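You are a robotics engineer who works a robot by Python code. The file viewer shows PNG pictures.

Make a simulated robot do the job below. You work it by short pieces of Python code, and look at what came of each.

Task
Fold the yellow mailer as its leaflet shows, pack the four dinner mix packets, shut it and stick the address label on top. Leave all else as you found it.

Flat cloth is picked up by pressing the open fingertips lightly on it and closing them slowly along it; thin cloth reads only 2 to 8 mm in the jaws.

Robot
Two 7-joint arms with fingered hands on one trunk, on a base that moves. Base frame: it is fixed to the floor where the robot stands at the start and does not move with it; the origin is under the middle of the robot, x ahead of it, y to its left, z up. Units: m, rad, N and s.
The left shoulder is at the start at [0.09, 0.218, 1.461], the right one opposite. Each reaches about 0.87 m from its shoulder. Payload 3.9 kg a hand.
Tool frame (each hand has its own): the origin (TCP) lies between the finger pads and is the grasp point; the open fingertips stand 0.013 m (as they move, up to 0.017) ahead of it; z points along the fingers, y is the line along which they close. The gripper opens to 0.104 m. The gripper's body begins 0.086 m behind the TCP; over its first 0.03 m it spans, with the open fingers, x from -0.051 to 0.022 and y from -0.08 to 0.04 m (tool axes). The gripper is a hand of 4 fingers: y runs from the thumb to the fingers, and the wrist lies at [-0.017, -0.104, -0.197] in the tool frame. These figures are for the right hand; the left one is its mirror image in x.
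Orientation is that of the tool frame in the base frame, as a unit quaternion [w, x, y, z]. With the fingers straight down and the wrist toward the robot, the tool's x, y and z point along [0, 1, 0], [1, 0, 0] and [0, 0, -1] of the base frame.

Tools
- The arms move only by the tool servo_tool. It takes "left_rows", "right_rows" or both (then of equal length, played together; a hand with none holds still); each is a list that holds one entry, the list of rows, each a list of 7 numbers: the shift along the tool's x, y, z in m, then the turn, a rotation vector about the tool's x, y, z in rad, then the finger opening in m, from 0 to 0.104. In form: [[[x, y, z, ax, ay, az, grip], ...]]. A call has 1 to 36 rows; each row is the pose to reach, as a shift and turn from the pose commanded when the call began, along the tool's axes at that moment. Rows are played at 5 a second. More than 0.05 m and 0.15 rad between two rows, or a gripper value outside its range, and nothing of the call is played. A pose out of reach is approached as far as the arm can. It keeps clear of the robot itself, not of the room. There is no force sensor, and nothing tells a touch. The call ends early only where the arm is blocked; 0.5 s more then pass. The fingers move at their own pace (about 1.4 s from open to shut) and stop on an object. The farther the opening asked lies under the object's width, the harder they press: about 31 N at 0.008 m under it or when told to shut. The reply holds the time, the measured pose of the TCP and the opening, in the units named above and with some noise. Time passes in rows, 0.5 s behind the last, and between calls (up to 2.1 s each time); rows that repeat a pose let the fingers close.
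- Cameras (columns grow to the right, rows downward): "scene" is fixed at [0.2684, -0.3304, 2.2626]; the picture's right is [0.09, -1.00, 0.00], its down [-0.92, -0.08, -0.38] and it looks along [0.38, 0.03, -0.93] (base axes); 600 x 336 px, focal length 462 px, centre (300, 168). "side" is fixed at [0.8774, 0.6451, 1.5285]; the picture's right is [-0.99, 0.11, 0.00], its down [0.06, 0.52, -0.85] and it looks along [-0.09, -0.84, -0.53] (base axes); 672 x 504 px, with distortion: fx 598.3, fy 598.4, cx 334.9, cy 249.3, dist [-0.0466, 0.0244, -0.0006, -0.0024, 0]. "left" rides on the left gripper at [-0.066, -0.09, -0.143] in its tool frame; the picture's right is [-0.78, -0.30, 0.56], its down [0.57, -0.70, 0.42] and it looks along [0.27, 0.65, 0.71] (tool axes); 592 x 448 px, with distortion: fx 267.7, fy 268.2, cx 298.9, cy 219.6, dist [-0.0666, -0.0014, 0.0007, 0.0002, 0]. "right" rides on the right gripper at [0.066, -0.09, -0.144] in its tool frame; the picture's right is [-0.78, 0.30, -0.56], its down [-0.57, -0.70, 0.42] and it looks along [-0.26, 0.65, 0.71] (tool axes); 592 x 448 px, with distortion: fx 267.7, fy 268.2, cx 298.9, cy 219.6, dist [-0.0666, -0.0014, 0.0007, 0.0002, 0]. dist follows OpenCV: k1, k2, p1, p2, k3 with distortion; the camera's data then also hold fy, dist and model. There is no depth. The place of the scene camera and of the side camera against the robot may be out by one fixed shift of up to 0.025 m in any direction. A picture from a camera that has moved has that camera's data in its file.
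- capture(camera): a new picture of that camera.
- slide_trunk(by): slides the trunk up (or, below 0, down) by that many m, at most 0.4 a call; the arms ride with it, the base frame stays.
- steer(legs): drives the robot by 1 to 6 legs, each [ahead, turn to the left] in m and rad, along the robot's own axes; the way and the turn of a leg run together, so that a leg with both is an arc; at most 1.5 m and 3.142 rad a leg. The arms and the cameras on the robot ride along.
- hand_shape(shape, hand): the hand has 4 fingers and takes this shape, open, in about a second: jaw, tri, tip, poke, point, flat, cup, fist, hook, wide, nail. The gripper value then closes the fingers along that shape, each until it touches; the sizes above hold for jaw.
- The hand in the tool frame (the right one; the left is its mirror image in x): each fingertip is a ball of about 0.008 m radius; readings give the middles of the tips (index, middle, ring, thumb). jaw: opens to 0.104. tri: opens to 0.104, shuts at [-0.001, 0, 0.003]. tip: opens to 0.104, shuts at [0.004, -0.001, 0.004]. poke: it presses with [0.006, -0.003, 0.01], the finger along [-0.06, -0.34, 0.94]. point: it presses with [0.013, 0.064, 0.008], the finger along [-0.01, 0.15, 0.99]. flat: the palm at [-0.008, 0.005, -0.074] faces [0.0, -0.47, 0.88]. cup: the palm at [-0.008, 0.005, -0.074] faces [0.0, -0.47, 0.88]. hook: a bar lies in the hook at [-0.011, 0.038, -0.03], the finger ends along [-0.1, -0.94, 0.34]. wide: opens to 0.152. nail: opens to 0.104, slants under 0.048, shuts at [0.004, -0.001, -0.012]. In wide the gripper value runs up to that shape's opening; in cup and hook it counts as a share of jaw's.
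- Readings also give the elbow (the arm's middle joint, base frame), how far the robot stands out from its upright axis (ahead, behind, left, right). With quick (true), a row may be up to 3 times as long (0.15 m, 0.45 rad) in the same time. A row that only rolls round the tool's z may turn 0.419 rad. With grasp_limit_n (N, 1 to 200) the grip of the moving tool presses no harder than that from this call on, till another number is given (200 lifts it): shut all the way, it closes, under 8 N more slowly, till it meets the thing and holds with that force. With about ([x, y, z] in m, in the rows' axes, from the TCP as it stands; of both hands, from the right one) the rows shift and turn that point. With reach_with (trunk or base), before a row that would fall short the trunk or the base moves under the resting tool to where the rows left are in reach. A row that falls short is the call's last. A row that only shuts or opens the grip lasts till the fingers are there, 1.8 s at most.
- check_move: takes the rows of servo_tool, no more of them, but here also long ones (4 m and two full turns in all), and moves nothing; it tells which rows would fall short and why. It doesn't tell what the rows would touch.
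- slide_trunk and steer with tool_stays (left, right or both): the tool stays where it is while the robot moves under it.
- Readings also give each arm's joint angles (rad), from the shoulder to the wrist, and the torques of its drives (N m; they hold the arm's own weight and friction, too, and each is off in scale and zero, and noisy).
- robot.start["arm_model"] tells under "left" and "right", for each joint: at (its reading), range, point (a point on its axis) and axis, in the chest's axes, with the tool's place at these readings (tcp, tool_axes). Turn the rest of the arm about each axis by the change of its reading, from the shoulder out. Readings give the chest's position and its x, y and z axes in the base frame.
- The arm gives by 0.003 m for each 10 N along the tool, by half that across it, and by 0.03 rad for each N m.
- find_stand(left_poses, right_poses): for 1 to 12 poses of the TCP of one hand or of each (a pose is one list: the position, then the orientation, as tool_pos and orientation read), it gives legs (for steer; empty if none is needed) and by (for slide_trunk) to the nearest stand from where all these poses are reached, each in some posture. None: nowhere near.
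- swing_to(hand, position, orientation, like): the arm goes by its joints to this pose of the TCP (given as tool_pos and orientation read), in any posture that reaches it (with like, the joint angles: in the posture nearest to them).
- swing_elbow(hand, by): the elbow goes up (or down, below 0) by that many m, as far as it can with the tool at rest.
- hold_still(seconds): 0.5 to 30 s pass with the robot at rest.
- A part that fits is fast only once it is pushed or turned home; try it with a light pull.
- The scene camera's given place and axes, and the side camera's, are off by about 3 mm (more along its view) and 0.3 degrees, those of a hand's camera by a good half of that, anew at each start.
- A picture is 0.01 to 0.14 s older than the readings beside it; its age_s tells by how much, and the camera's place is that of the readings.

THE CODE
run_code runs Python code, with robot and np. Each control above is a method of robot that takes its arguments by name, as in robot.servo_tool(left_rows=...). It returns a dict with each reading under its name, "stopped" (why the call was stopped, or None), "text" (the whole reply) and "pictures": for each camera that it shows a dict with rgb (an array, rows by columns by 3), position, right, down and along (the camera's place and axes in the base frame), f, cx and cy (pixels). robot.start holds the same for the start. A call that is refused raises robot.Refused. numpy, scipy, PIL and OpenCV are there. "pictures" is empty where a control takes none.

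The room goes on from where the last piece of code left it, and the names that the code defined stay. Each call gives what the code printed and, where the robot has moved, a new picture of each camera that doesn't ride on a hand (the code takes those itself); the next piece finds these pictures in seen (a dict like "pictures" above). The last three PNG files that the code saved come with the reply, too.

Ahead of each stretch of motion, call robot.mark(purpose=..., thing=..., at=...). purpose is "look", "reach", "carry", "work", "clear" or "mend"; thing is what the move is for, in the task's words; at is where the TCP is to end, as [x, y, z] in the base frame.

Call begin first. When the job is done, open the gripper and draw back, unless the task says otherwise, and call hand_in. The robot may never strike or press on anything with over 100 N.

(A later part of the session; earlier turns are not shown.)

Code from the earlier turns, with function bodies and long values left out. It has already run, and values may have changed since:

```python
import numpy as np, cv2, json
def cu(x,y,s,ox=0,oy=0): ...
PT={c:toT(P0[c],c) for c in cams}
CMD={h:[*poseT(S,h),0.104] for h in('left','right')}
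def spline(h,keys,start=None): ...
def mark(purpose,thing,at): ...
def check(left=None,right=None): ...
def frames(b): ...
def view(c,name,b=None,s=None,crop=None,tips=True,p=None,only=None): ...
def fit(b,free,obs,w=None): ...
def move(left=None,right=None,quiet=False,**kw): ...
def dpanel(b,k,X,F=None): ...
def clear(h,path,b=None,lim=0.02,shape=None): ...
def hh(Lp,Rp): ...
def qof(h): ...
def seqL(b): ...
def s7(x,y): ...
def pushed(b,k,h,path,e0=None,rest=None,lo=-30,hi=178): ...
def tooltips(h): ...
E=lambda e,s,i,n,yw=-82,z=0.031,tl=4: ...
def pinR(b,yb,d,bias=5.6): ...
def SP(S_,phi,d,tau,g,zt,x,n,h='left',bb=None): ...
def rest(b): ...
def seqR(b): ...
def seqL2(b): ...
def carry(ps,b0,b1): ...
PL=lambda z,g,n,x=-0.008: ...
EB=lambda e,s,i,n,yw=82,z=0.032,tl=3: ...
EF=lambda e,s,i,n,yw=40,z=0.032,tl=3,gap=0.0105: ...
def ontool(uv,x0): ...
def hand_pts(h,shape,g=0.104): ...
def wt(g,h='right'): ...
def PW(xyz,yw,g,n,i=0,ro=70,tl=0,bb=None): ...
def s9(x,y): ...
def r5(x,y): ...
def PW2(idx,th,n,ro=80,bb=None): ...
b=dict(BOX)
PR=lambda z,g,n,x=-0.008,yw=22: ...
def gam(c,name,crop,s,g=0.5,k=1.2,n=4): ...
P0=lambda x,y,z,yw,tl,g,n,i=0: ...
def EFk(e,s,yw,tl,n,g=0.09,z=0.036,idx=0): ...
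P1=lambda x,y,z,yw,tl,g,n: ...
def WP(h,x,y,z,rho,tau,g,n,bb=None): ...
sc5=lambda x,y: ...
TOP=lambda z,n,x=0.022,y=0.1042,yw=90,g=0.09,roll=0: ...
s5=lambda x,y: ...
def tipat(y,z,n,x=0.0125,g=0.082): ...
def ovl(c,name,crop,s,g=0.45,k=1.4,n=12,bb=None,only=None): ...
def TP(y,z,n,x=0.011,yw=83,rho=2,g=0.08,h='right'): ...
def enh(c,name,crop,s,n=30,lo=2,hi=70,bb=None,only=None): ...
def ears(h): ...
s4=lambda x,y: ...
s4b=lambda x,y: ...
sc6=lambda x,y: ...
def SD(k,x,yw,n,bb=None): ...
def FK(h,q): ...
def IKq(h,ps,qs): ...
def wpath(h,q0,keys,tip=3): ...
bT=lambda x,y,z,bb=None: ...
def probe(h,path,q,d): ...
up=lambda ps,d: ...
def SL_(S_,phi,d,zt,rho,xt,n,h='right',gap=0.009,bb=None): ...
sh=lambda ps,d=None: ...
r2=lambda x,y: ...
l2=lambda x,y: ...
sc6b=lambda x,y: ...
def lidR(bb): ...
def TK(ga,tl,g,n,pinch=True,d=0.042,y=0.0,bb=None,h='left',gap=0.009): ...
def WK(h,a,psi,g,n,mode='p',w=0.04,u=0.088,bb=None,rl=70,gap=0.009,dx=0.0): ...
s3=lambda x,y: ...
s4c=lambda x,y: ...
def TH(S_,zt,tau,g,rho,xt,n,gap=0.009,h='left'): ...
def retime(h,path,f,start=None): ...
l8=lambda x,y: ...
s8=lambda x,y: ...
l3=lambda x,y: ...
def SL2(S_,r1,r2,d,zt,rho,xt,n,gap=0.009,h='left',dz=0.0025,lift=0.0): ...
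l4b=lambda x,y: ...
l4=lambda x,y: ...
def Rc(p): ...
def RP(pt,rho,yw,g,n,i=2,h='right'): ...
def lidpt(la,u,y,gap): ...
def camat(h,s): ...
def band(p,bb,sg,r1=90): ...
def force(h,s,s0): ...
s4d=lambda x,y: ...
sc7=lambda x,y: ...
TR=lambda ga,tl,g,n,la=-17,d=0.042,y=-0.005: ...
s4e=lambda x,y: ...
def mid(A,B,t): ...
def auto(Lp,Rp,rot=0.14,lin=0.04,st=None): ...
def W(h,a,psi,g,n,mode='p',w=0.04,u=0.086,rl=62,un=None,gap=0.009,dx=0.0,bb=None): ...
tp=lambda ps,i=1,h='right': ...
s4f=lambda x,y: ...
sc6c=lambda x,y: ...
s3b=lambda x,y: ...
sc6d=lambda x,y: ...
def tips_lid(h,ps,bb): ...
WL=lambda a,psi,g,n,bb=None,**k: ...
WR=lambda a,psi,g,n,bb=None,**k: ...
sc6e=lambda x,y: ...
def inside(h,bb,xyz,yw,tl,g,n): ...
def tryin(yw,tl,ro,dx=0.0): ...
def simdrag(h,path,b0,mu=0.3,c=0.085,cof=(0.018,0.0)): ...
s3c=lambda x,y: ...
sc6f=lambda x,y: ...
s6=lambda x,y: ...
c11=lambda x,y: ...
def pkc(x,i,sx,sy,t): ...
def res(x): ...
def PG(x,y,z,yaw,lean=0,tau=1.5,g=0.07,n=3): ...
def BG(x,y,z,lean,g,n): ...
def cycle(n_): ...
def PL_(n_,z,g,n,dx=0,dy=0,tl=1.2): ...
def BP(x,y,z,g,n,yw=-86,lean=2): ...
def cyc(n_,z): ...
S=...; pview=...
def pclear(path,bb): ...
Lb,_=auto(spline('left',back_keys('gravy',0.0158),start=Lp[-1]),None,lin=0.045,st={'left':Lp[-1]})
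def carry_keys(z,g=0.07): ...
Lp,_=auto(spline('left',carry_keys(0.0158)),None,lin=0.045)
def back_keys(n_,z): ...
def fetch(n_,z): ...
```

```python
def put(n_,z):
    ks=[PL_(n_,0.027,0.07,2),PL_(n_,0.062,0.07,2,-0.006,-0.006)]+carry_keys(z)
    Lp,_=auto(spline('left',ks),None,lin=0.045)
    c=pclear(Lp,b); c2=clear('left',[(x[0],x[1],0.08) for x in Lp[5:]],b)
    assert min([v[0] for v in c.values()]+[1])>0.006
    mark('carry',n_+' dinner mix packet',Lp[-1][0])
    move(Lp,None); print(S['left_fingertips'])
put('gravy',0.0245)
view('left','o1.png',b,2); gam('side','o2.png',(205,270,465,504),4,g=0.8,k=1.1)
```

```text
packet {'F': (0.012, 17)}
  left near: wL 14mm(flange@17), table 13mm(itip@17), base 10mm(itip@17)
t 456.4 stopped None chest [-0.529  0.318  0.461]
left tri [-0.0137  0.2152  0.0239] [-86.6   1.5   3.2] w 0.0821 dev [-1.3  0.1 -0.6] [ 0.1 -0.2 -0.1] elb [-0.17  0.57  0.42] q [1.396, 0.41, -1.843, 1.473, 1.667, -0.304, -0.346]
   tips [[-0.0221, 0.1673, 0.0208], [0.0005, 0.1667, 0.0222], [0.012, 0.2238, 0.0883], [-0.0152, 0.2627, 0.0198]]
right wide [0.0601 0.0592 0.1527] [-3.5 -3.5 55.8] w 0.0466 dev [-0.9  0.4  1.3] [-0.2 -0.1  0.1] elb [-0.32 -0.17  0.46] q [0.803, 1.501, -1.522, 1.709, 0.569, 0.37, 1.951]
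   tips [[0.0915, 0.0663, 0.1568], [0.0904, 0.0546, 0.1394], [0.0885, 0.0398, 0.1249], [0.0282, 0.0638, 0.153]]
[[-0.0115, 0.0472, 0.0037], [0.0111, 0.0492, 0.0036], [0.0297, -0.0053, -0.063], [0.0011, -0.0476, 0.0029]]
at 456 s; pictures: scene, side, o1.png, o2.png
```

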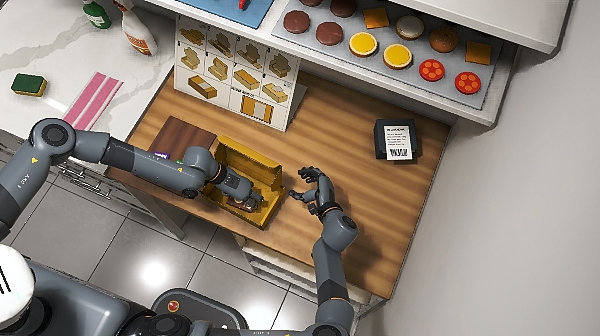

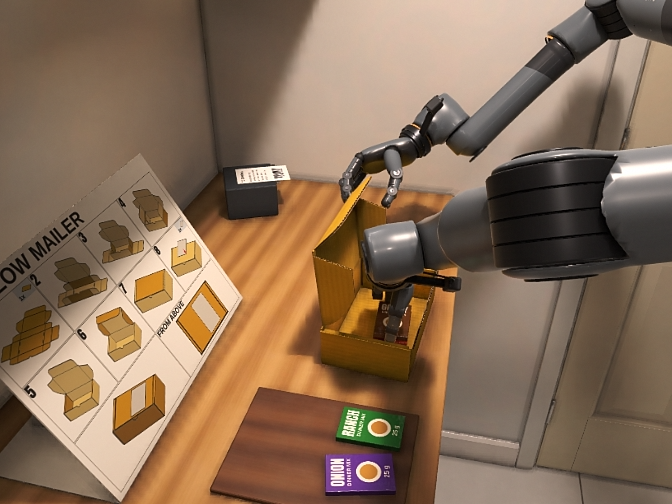

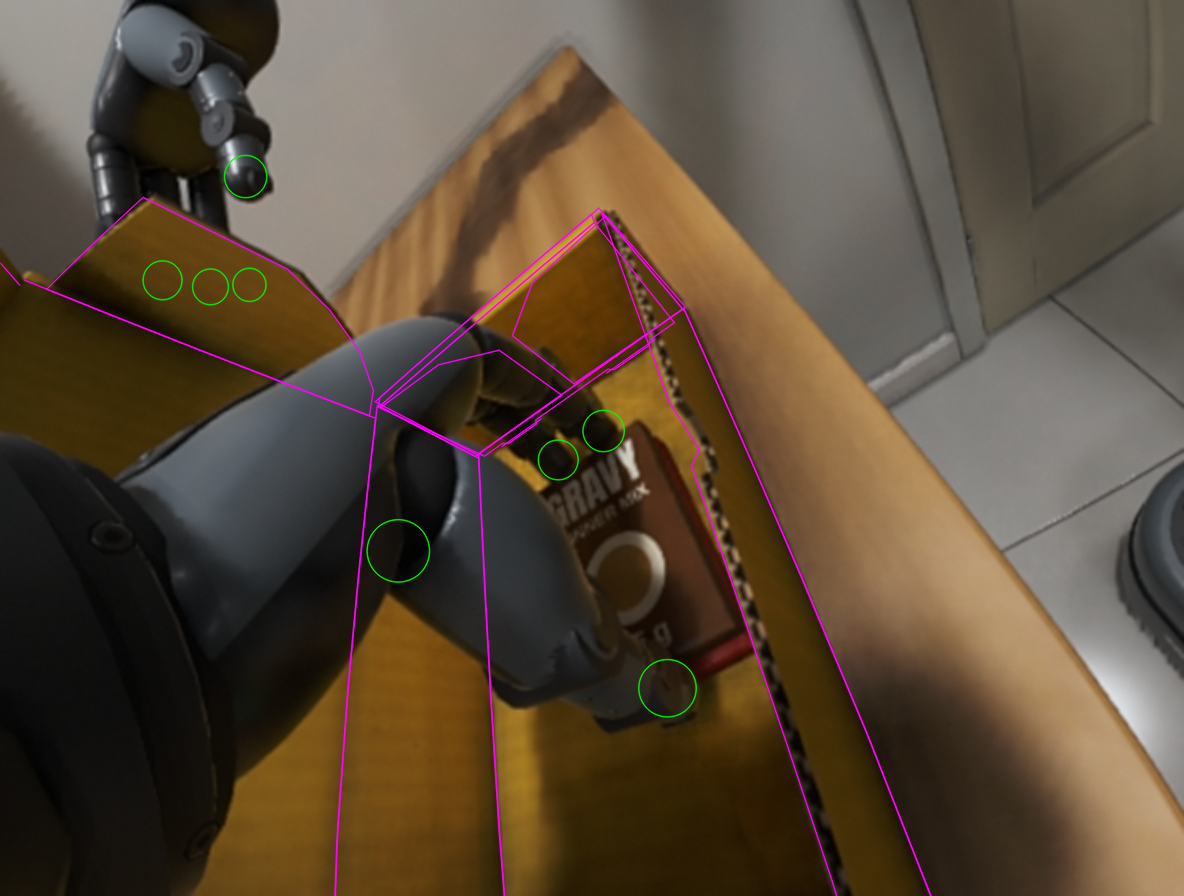

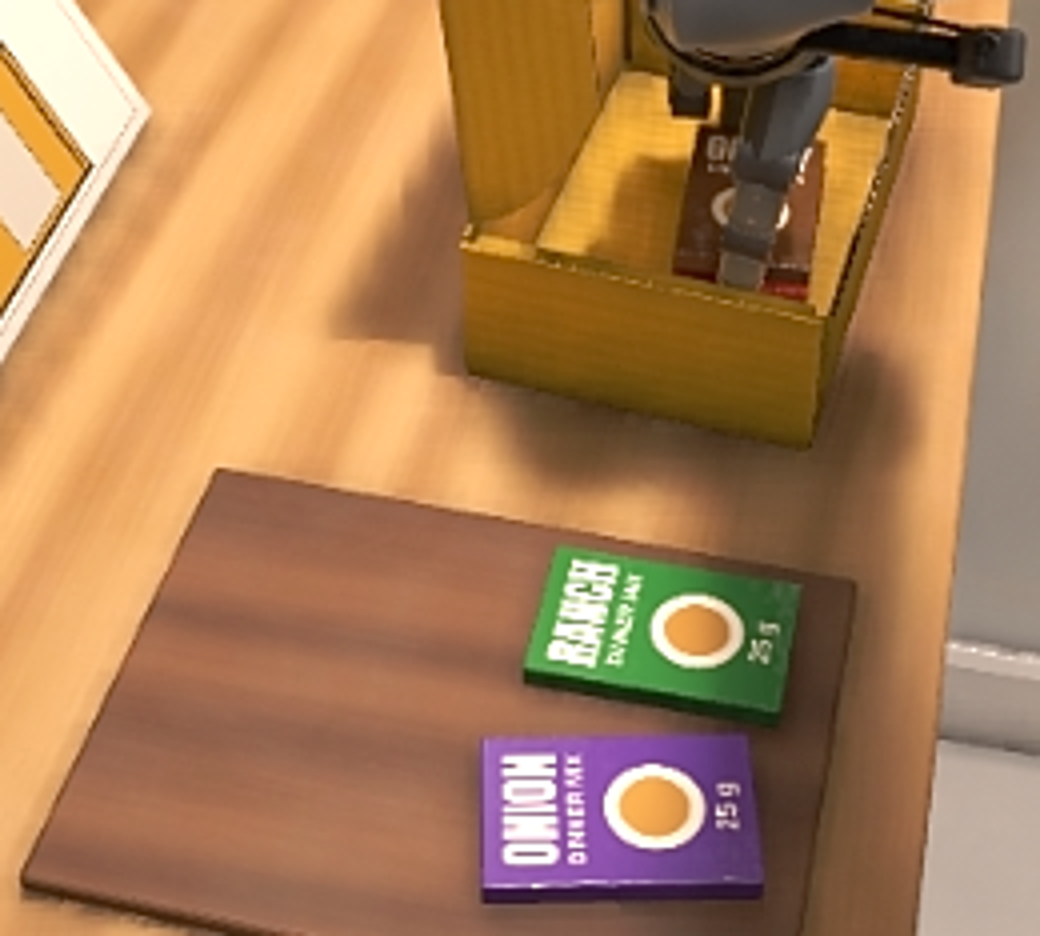

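```python
Lb,_=auto(spline('left',back_keys('ranch',0.0245)),None,lin=0.045); check(Lb,None); c=clear('left',Lb[:-3],b)
fetch('ranch',0.0245)
pview('left','o1.png',3,(230,150,480,420),ns=['ranch','onion']); gam('scene','o2.png',(130,110,300,245),6,g=0.8,k=1.1)
```

```text
left n 21 steps [0.031 0.14 ]
  err 0.000 ymin 0.29 marg 0.36
  q [ 0.77  0.92 -1.51  1.91  0.14 -1.04  1.64] err 0.000 elb [-0.29  0.74  0.34] wr [-0.12  0.46  0.21] ymin 0.46 marg 0.60 j4
every row is in reach
left 
  left near: table 14mm(itip@0), base 10mm(itip@0), wL 14mm(flange@0), board 15mm(itip@17)
t 462.4 stopped None chest [-0.529  0.316  0.464]
left tri [-0.0193  0.4407  0.0185] [ 0.2  0.8 -0. ] w 0.0828 dev [-2.9 -1.3  2.7] [-0.   0.4 -0.4] elb [-0.29  0.74  0.33] q [0.747, 0.918, -1.484, 1.915, 0.145, -1.049, 1.616]
   tips [[0.0292, 0.4301, 0.014], [0.029, 0.4521, 0.0147], [-0.0274, 0.4706, 0.0761], [-0.069, 0.4416, 0.0152]]
right wide [0.0596 0.0604 0.1518] [-3.5 -3.3 55.7] w 0.0466 dev [-1.4  1.6  0.4] [-0.3 -0.2  0.1] elb [-0.32 -0.17  0.46] q [0.803, 1.497, -1.525, 1.707, 0.576, 0.37, 1.943]
   tips [[0.091, 0.0675, 0.156], [0.09, 0.0558, 0.1385], [0.088, 0.041, 0.1241], [0.0277, 0.065, 0.152]]
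[[-0.0108, 0.0484, 0.0052], [0.0112, 0.0482, 0.0045], [0.0299, -0.0072, -0.0577], [0.001, -0.0498, 0.0026]]
at 462 s; pictures: scene, side, o1.png, o2.png
```

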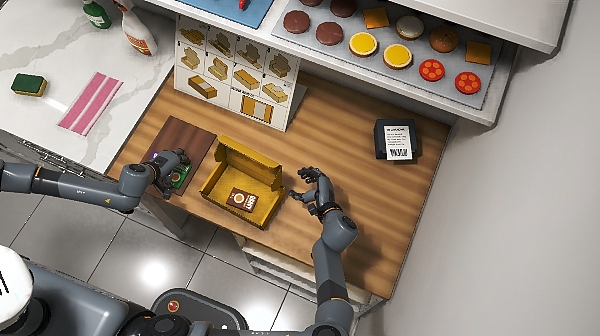

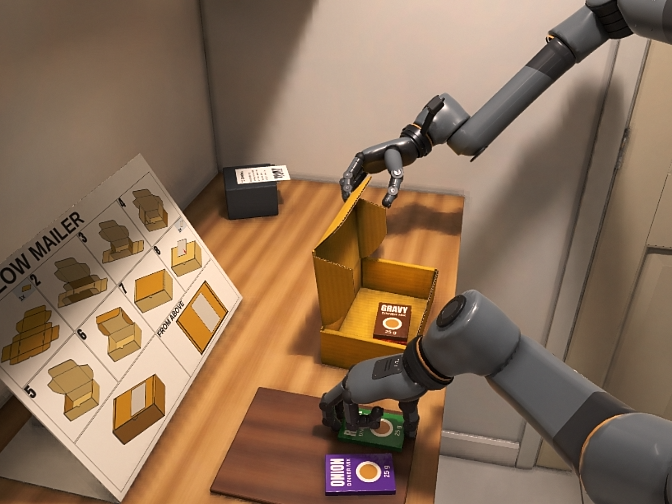

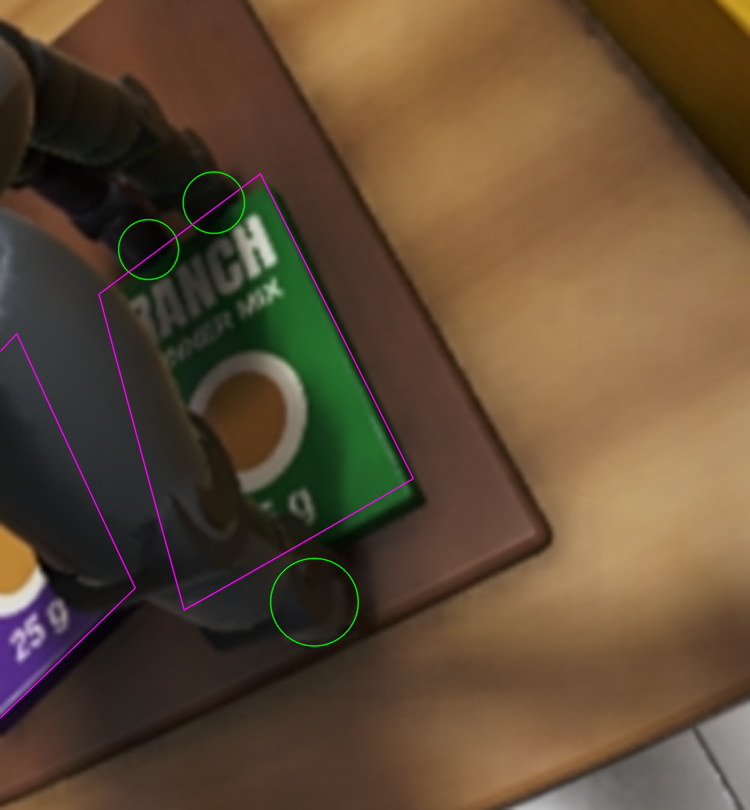

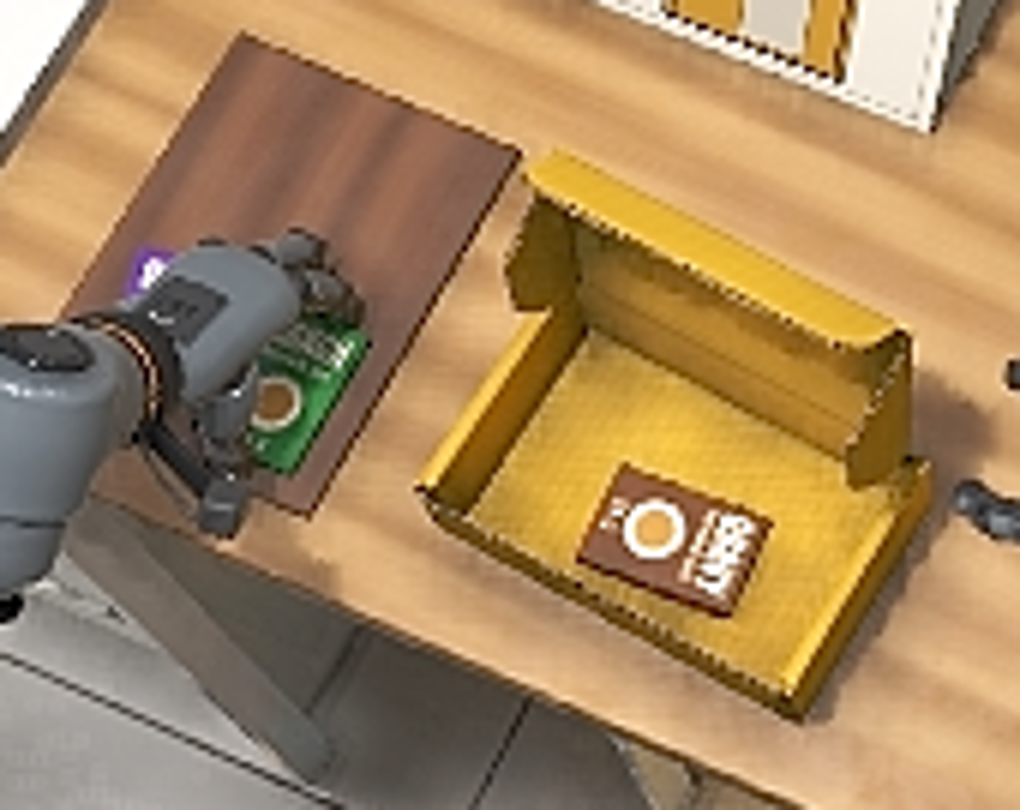

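```python
put('ranch',0.033)
view('left','o1.png',b,2); gam('side','o2.png',(205,270,465,504),4,g=0.8,k=1.1)
```

```text
packet {'F': (0.013, 17)}
  left near: wL 15mm(flange@17), base 19mm(itip@17)
t 467.4 stopped None chest [-0.528  0.318  0.46 ]
left tri [-0.0137  0.2158  0.0317] [-86.5   1.7   3. ] w 0.0824 dev [-1.3  0.7 -1.3] [-0.1 -0.  -0. ] elb [-0.16  0.57  0.43] q [1.421, 0.426, -1.845, 1.497, 1.693, -0.307, -0.347]
   tips [[-0.0212, 0.1667, 0.0274], [0.0007, 0.1683, 0.0292], [0.0118, 0.2236, 0.0963], [-0.0169, 0.2634, 0.0277]]
right wide [0.0611 0.059  0.1529] [-3.5 -3.5 55.9] w 0.0466 dev [0.2 0.2 1.5] [-0.1 -0.   0.1] elb [-0.33 -0.17  0.46] q [0.808, 1.504, -1.527, 1.71, 0.572, 0.37, 1.95]
   tips [[0.0925, 0.0662, 0.157], [0.0914, 0.0545, 0.1395], [0.0894, 0.0397, 0.125], [0.0292, 0.0636, 0.1532]]
[[-0.0108, 0.0484, 0.0052], [0.0112, 0.0482, 0.0045], [0.0293, -0.0043, -0.0633], [-0.0004, -0.0478, 0.0026]]
at 467 s; pictures: scene, side, o1.png, o2.png
```

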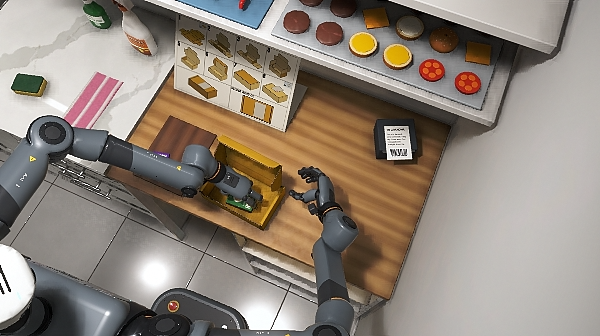

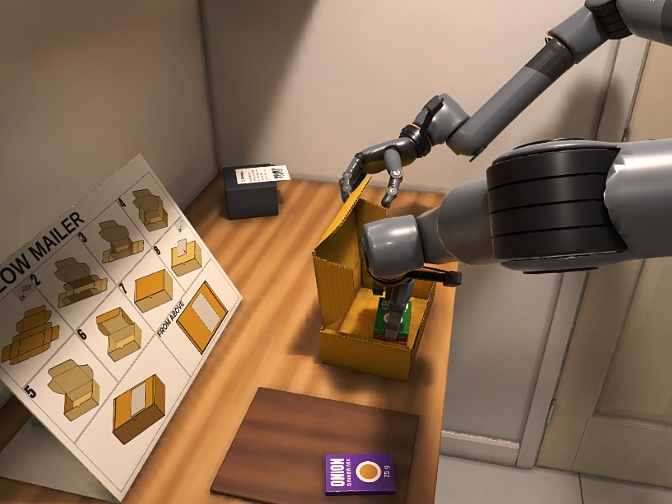

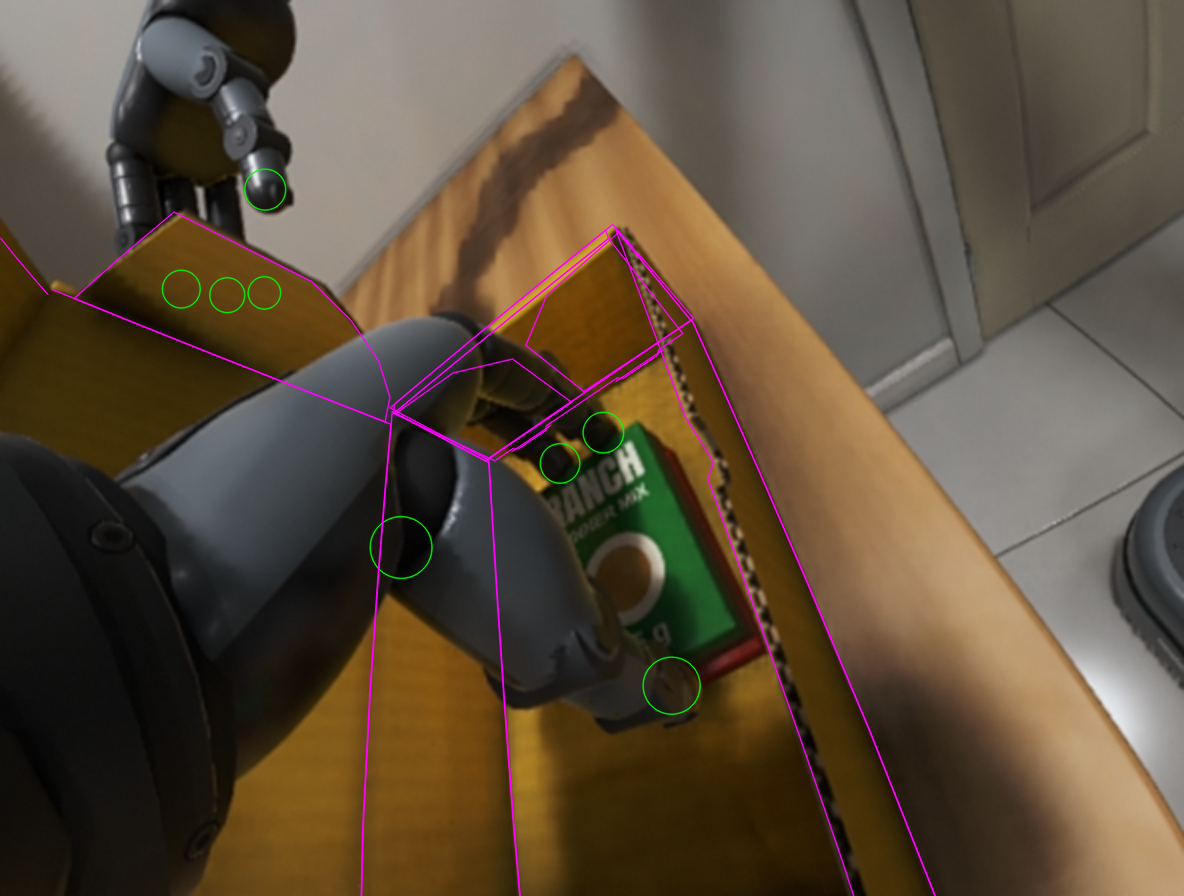

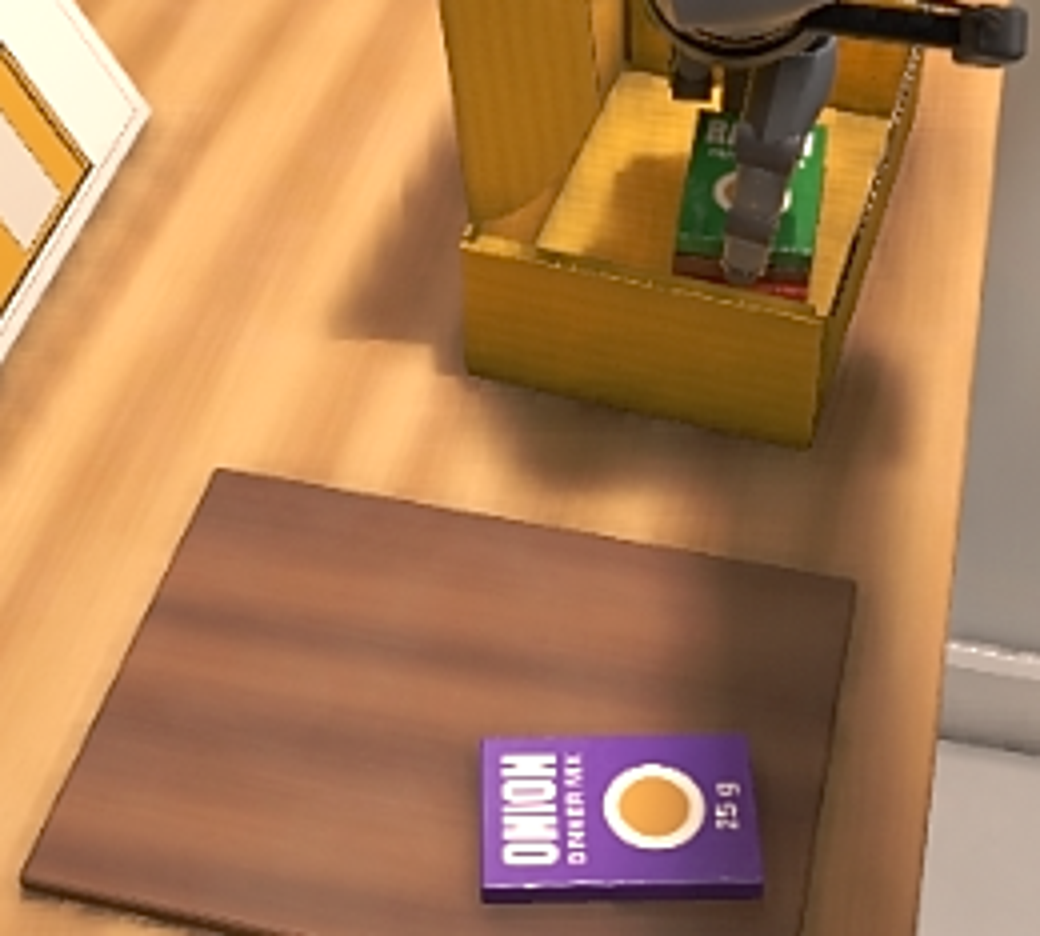

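```python
Lb,_=auto(spline('left',back_keys('onion',0.033)),None,lin=0.045); check(Lb,None); c=clear('left',Lb[:-3],b)
fetch('onion',0.033)
pview('left','o1.png',3,(230,150,480,420),ns=['onion']); gam('scene','o2.png',(130,110,300,245),6,g=0.8,k=1.1)
```

```text
left n 23 steps [0.028 0.137]
  err 0.000 ymin 0.29 marg 0.32
  q [ 0.72  1.05 -1.48  1.95  0.15 -1.1   1.79] err 0.000 elb [-0.31  0.77  0.35] wr [-0.12  0.51  0.21] ymin 0.51 marg 0.57 j4
every row is in reach
left 
  left near: base 19mm(itip@0), wL 15mm(flange@0), board 14mm(itip@19)
t 473.9 stopped None chest [-0.529  0.317  0.461]
left tri [-0.016   0.5166  0.0194] [13.9  1.2 -0.2] w 0.0841 dev [-0.4  0.1  3.6] [-0.2 -0.1 -0.2] elb [-0.31  0.77  0.35] q [0.702, 1.045, -1.45, 1.946, 0.154, -1.094, 1.772]
   tips [[0.0327, 0.5166, 0.0152], [0.0282, 0.539, 0.0159], [-0.0316, 0.5437, 0.0755], [-0.0644, 0.5051, 0.0155]]
right wide [0.058  0.0594 0.1537] [-3.5 -3.3 55.9] w 0.0466 dev [-2.9  0.7  2.3] [-0.2 -0.2  0.1] elb [-0.33 -0.17  0.46] q [0.805, 1.499, -1.527, 1.709, 0.576, 0.37, 1.944]
   tips [[0.0894, 0.0666, 0.1579], [0.0884, 0.0549, 0.1404], [0.0864, 0.0401, 0.1259], [0.0261, 0.064, 0.1539]]
[[-0.0117, 0.0471, 0.0052], [0.0112, 0.0482, 0.0045], [0.0299, -0.0075, -0.0564], [0.0004, -0.0499, 0.0028]]
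at 474 s; pictures: scene, side, o1.png, o2.png
```

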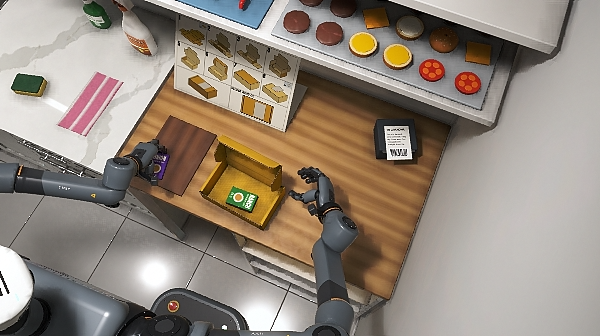

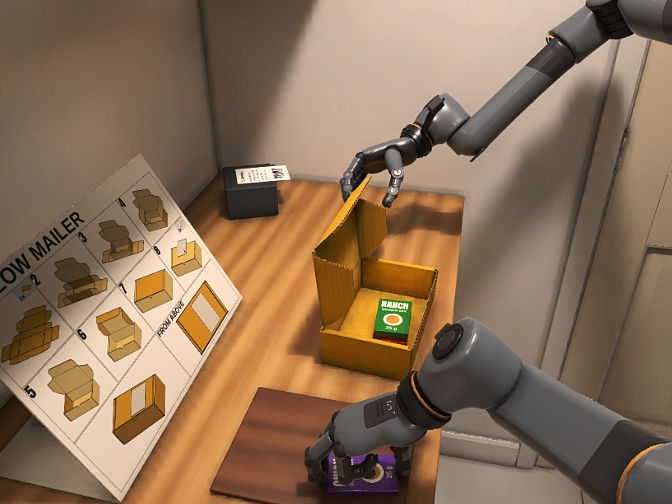

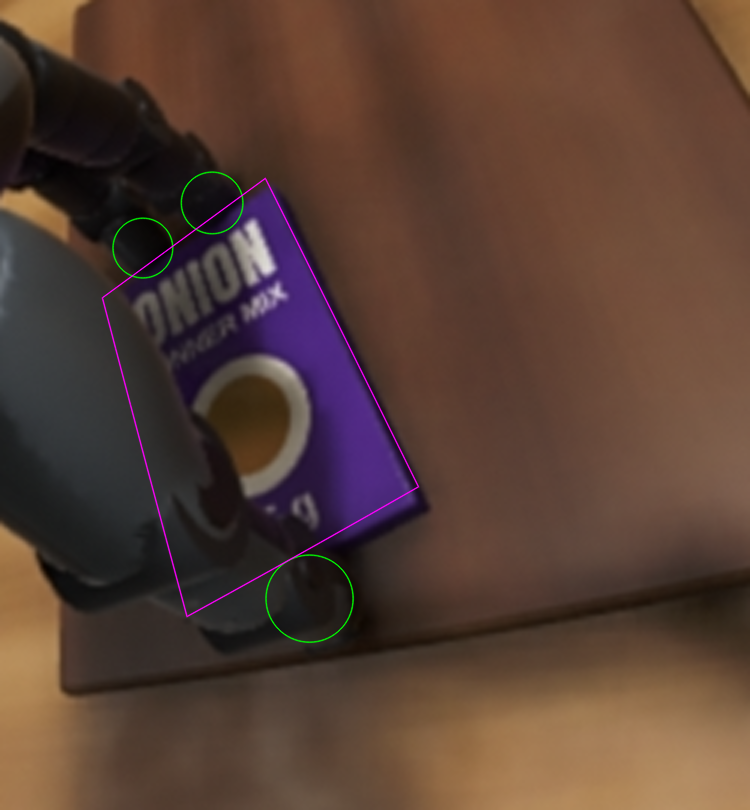

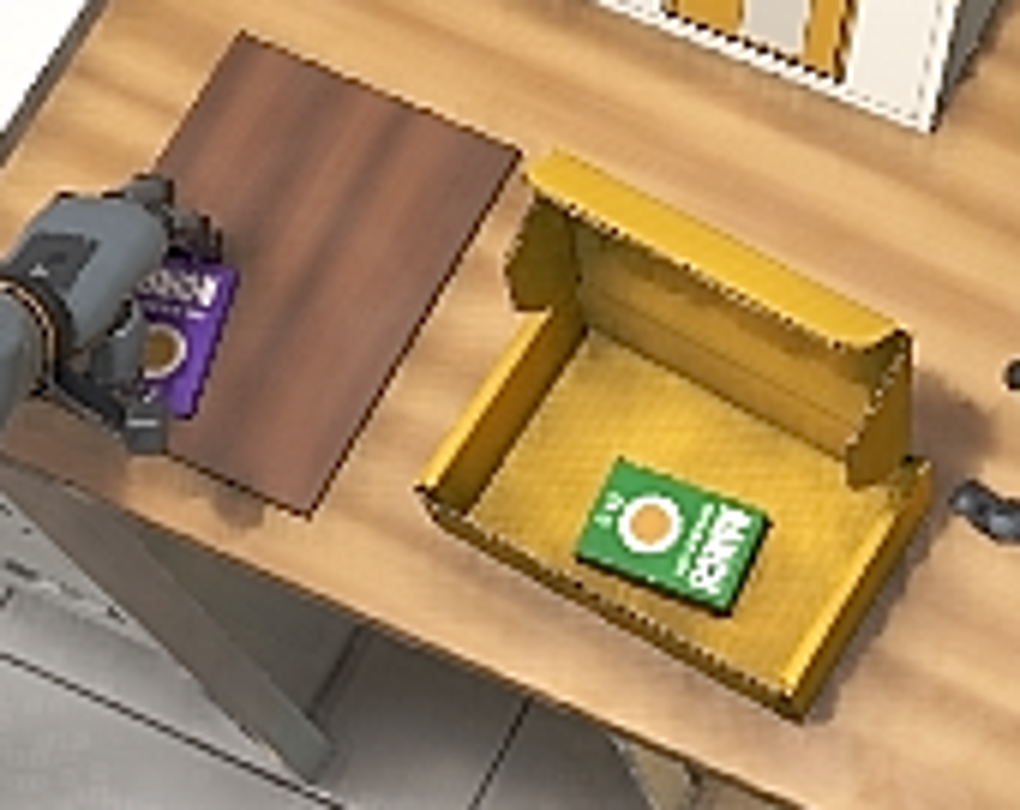

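```python
gam('side','o1.png',(300,165,450,395),5,g=0.7,k=1.15,n=16); P_side=PT['side']
gam('right','o2.png',(0,200,330,448),4,g=0.6,k=1.2,n=12); P_right=PT['right']
gam('scene','o3.png',(190,128,295,236),9,g=0.7,k=1.15,n=16); P_scene=PT['scene']
```

```text
at 474 s; pictures: o1.png, o2.png, o3.png
```

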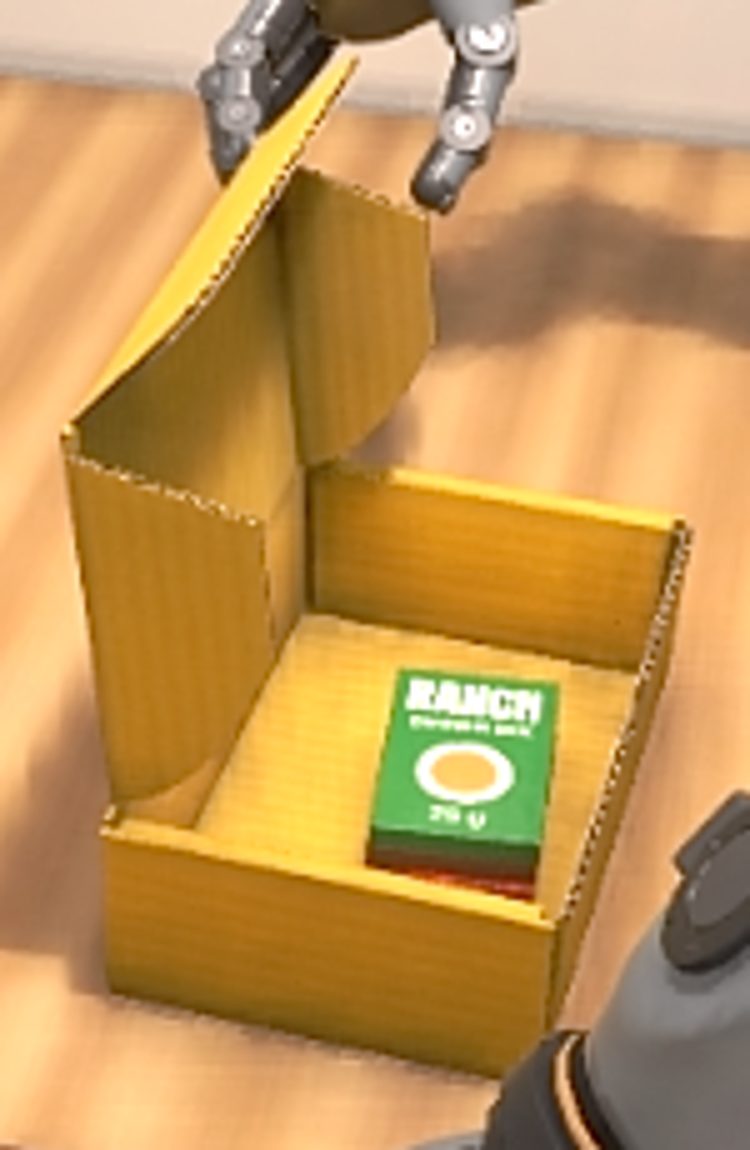

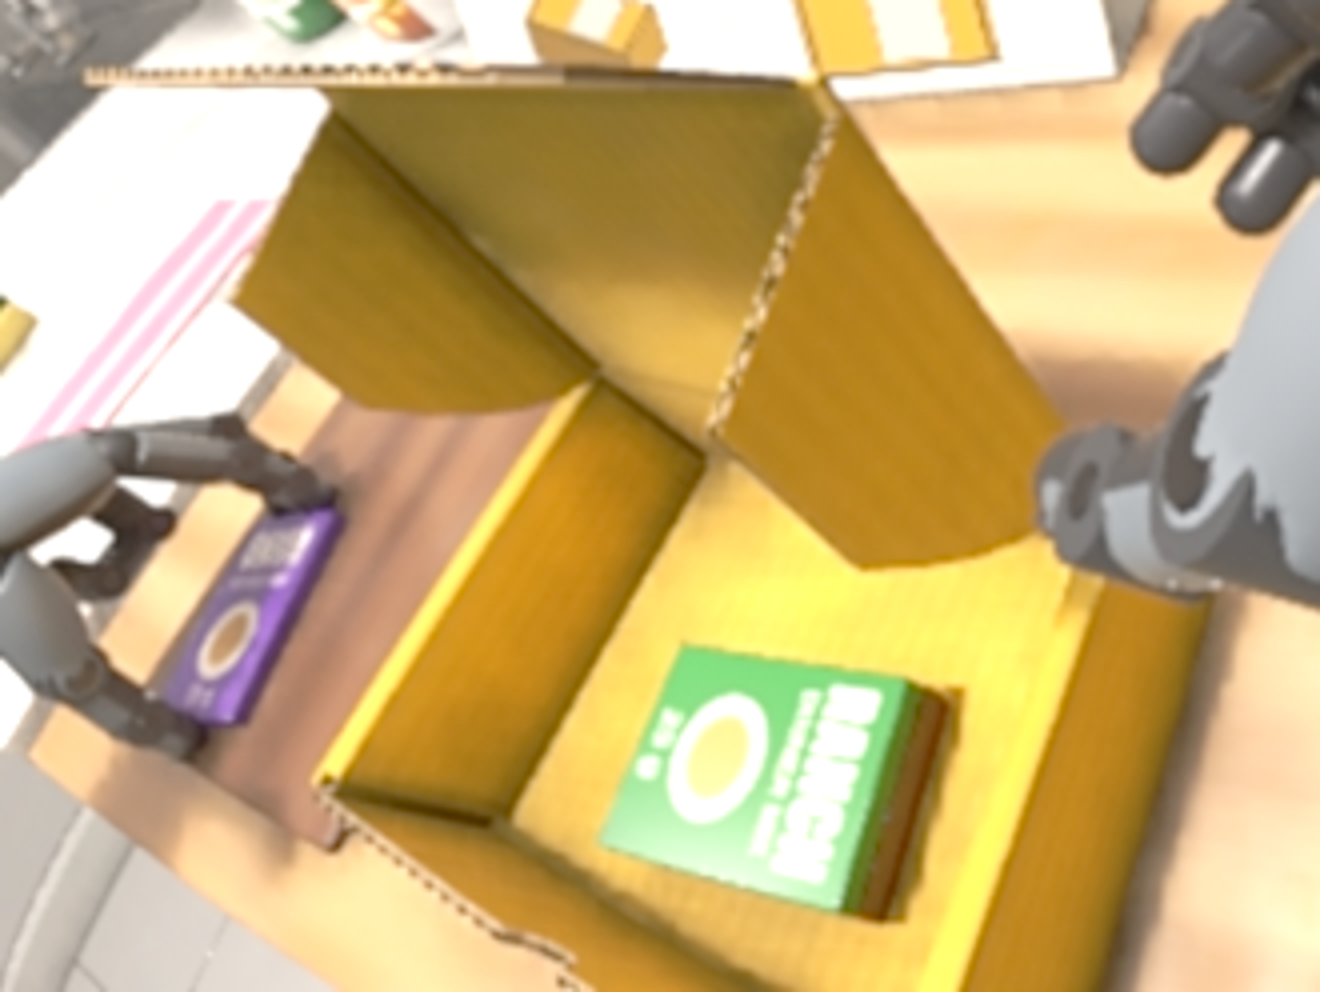

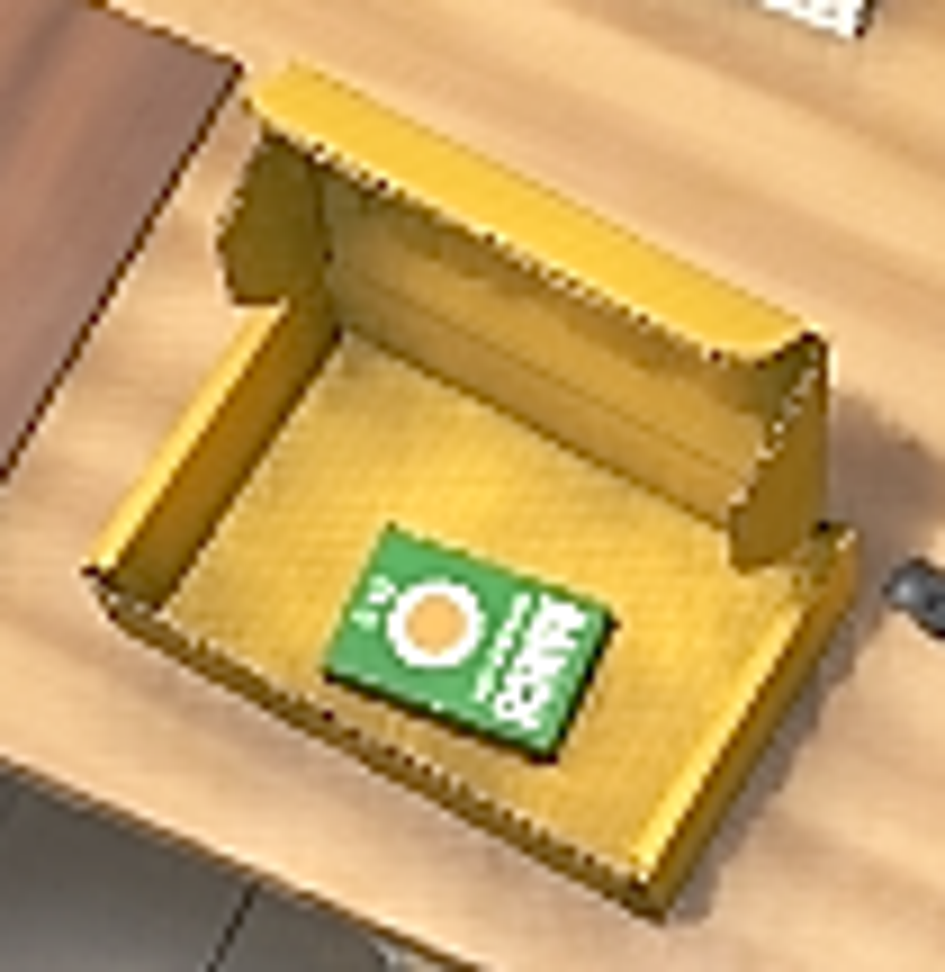

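```python
s5=lambda x,y: cu(x,y,5,300,165); r4=lambda x,y: cu(x,y,4,0,200); c9=lambda x,y: cu(x,y,9,190,128)
fit(b,['x','y','yaw','F','B','lid','tuck','wL','wR'],[(P_side,'SL',(0.0675,0.108),s5(110,990)),(P_side,'SL',(0.0675,0.171),s5(104,832)),(P_side,'SL',(-0.0675,0.171),s5(554,927)),(P_side,'F',(-0.129,0.105),s5(563,916)),(P_side,'F',(-0.129,-0.105),s5(687,522)),(P_side,'B',(0.129,0.105),s5(111,808)),(P_side,'lid',(0.258,0.097),s5(69,432)),(P_side,'wL',(0.232,0.151),s5(260,520)),(P_side,'wR',(0.232,-0.151),s5(428,217)),(P_side,'wR',(0.188,-0.151),s5(434,343)),(P_side,'tuck',(0.316,-0.076),s5(354,60)),
 (P_right,'wL',(0.232,0.151),r4(232,299)),(P_right,'wR',(0.232,-0.151),r4(712,429)),(P_right,'wR',(0.188,-0.151),r4(864,568)),(P_right,'lid',(0.258,-0.097),r4(815,82)),(P_right,'F',(-0.129,0.105),r4(323,790)),
 (P_scene,'SR',(-0.0675,-0.108),c9(660,917)),(P_scene,'lid',(0.258,0.097),c9(295,64)),(P_scene,'lid',(0.258,-0.097),c9(822,336)),(P_scene,'F',(-0.129,0.105),c9(90,572))])
put('onion',0.0418)
view('left','o1.png',b,2); view('right','o2.png',b,2)
```

```text
{'x': 0.0044, 'y': 0.22, 'yaw': -5.2, 'F': 89.9, 'B': 86.5, 'lid': -2.3, 'tuck': 46.2, 'wL': 98.5, 'wR': 89.2} res [0.8 0.9 1.  2.  1.2 2.6 1.8 0.9 0.6 2.1 1.  2.1 1.8 1.9 0.6 2.1 1.  0.7
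 0.7 0.3]
  packet {'F': (0.013, 19)}
  left near: wL 14mm(flange@19)
t 479.2 stopped None chest [-0.529  0.319  0.467]
left tri [-0.0132  0.2159  0.0418] [-87.3   1.5   3.1] w 0.0825 dev [-0.1  0.3 -0. ] [ 0.1 -0.1  0. ] elb [-0.16  0.57  0.44] q [1.449, 0.419, -1.866, 1.497, 1.751, -0.295, -0.391]
   tips [[-0.0222, 0.1664, 0.0375], [0.0005, 0.1682, 0.0392], [0.0127, 0.2233, 0.1068], [-0.0154, 0.2636, 0.0376]]
right wide [0.0613 0.0591 0.1533] [-3.6 -3.6 55.7] w 0.0466 dev [0.4 0.3 1.9] [-0.3  0.  -0. ] elb [-0.33 -0.17  0.46] q [0.801, 1.489, -1.531, 1.7, 0.59, 0.372, 1.927]
   tips [[0.0927, 0.0661, 0.1573], [0.0916, 0.0544, 0.1399], [0.0896, 0.0396, 0.1255], [0.0294, 0.0637, 0.1536]]
[[-0.0116, 0.0489, 0.005], [0.0112, 0.0482, 0.0045], [0.0297, -0.0044, -0.0636], [-0.0001, -0.0478, 0.0029]]
at 479 s; pictures: scene, side, o1.png, o2.png
```

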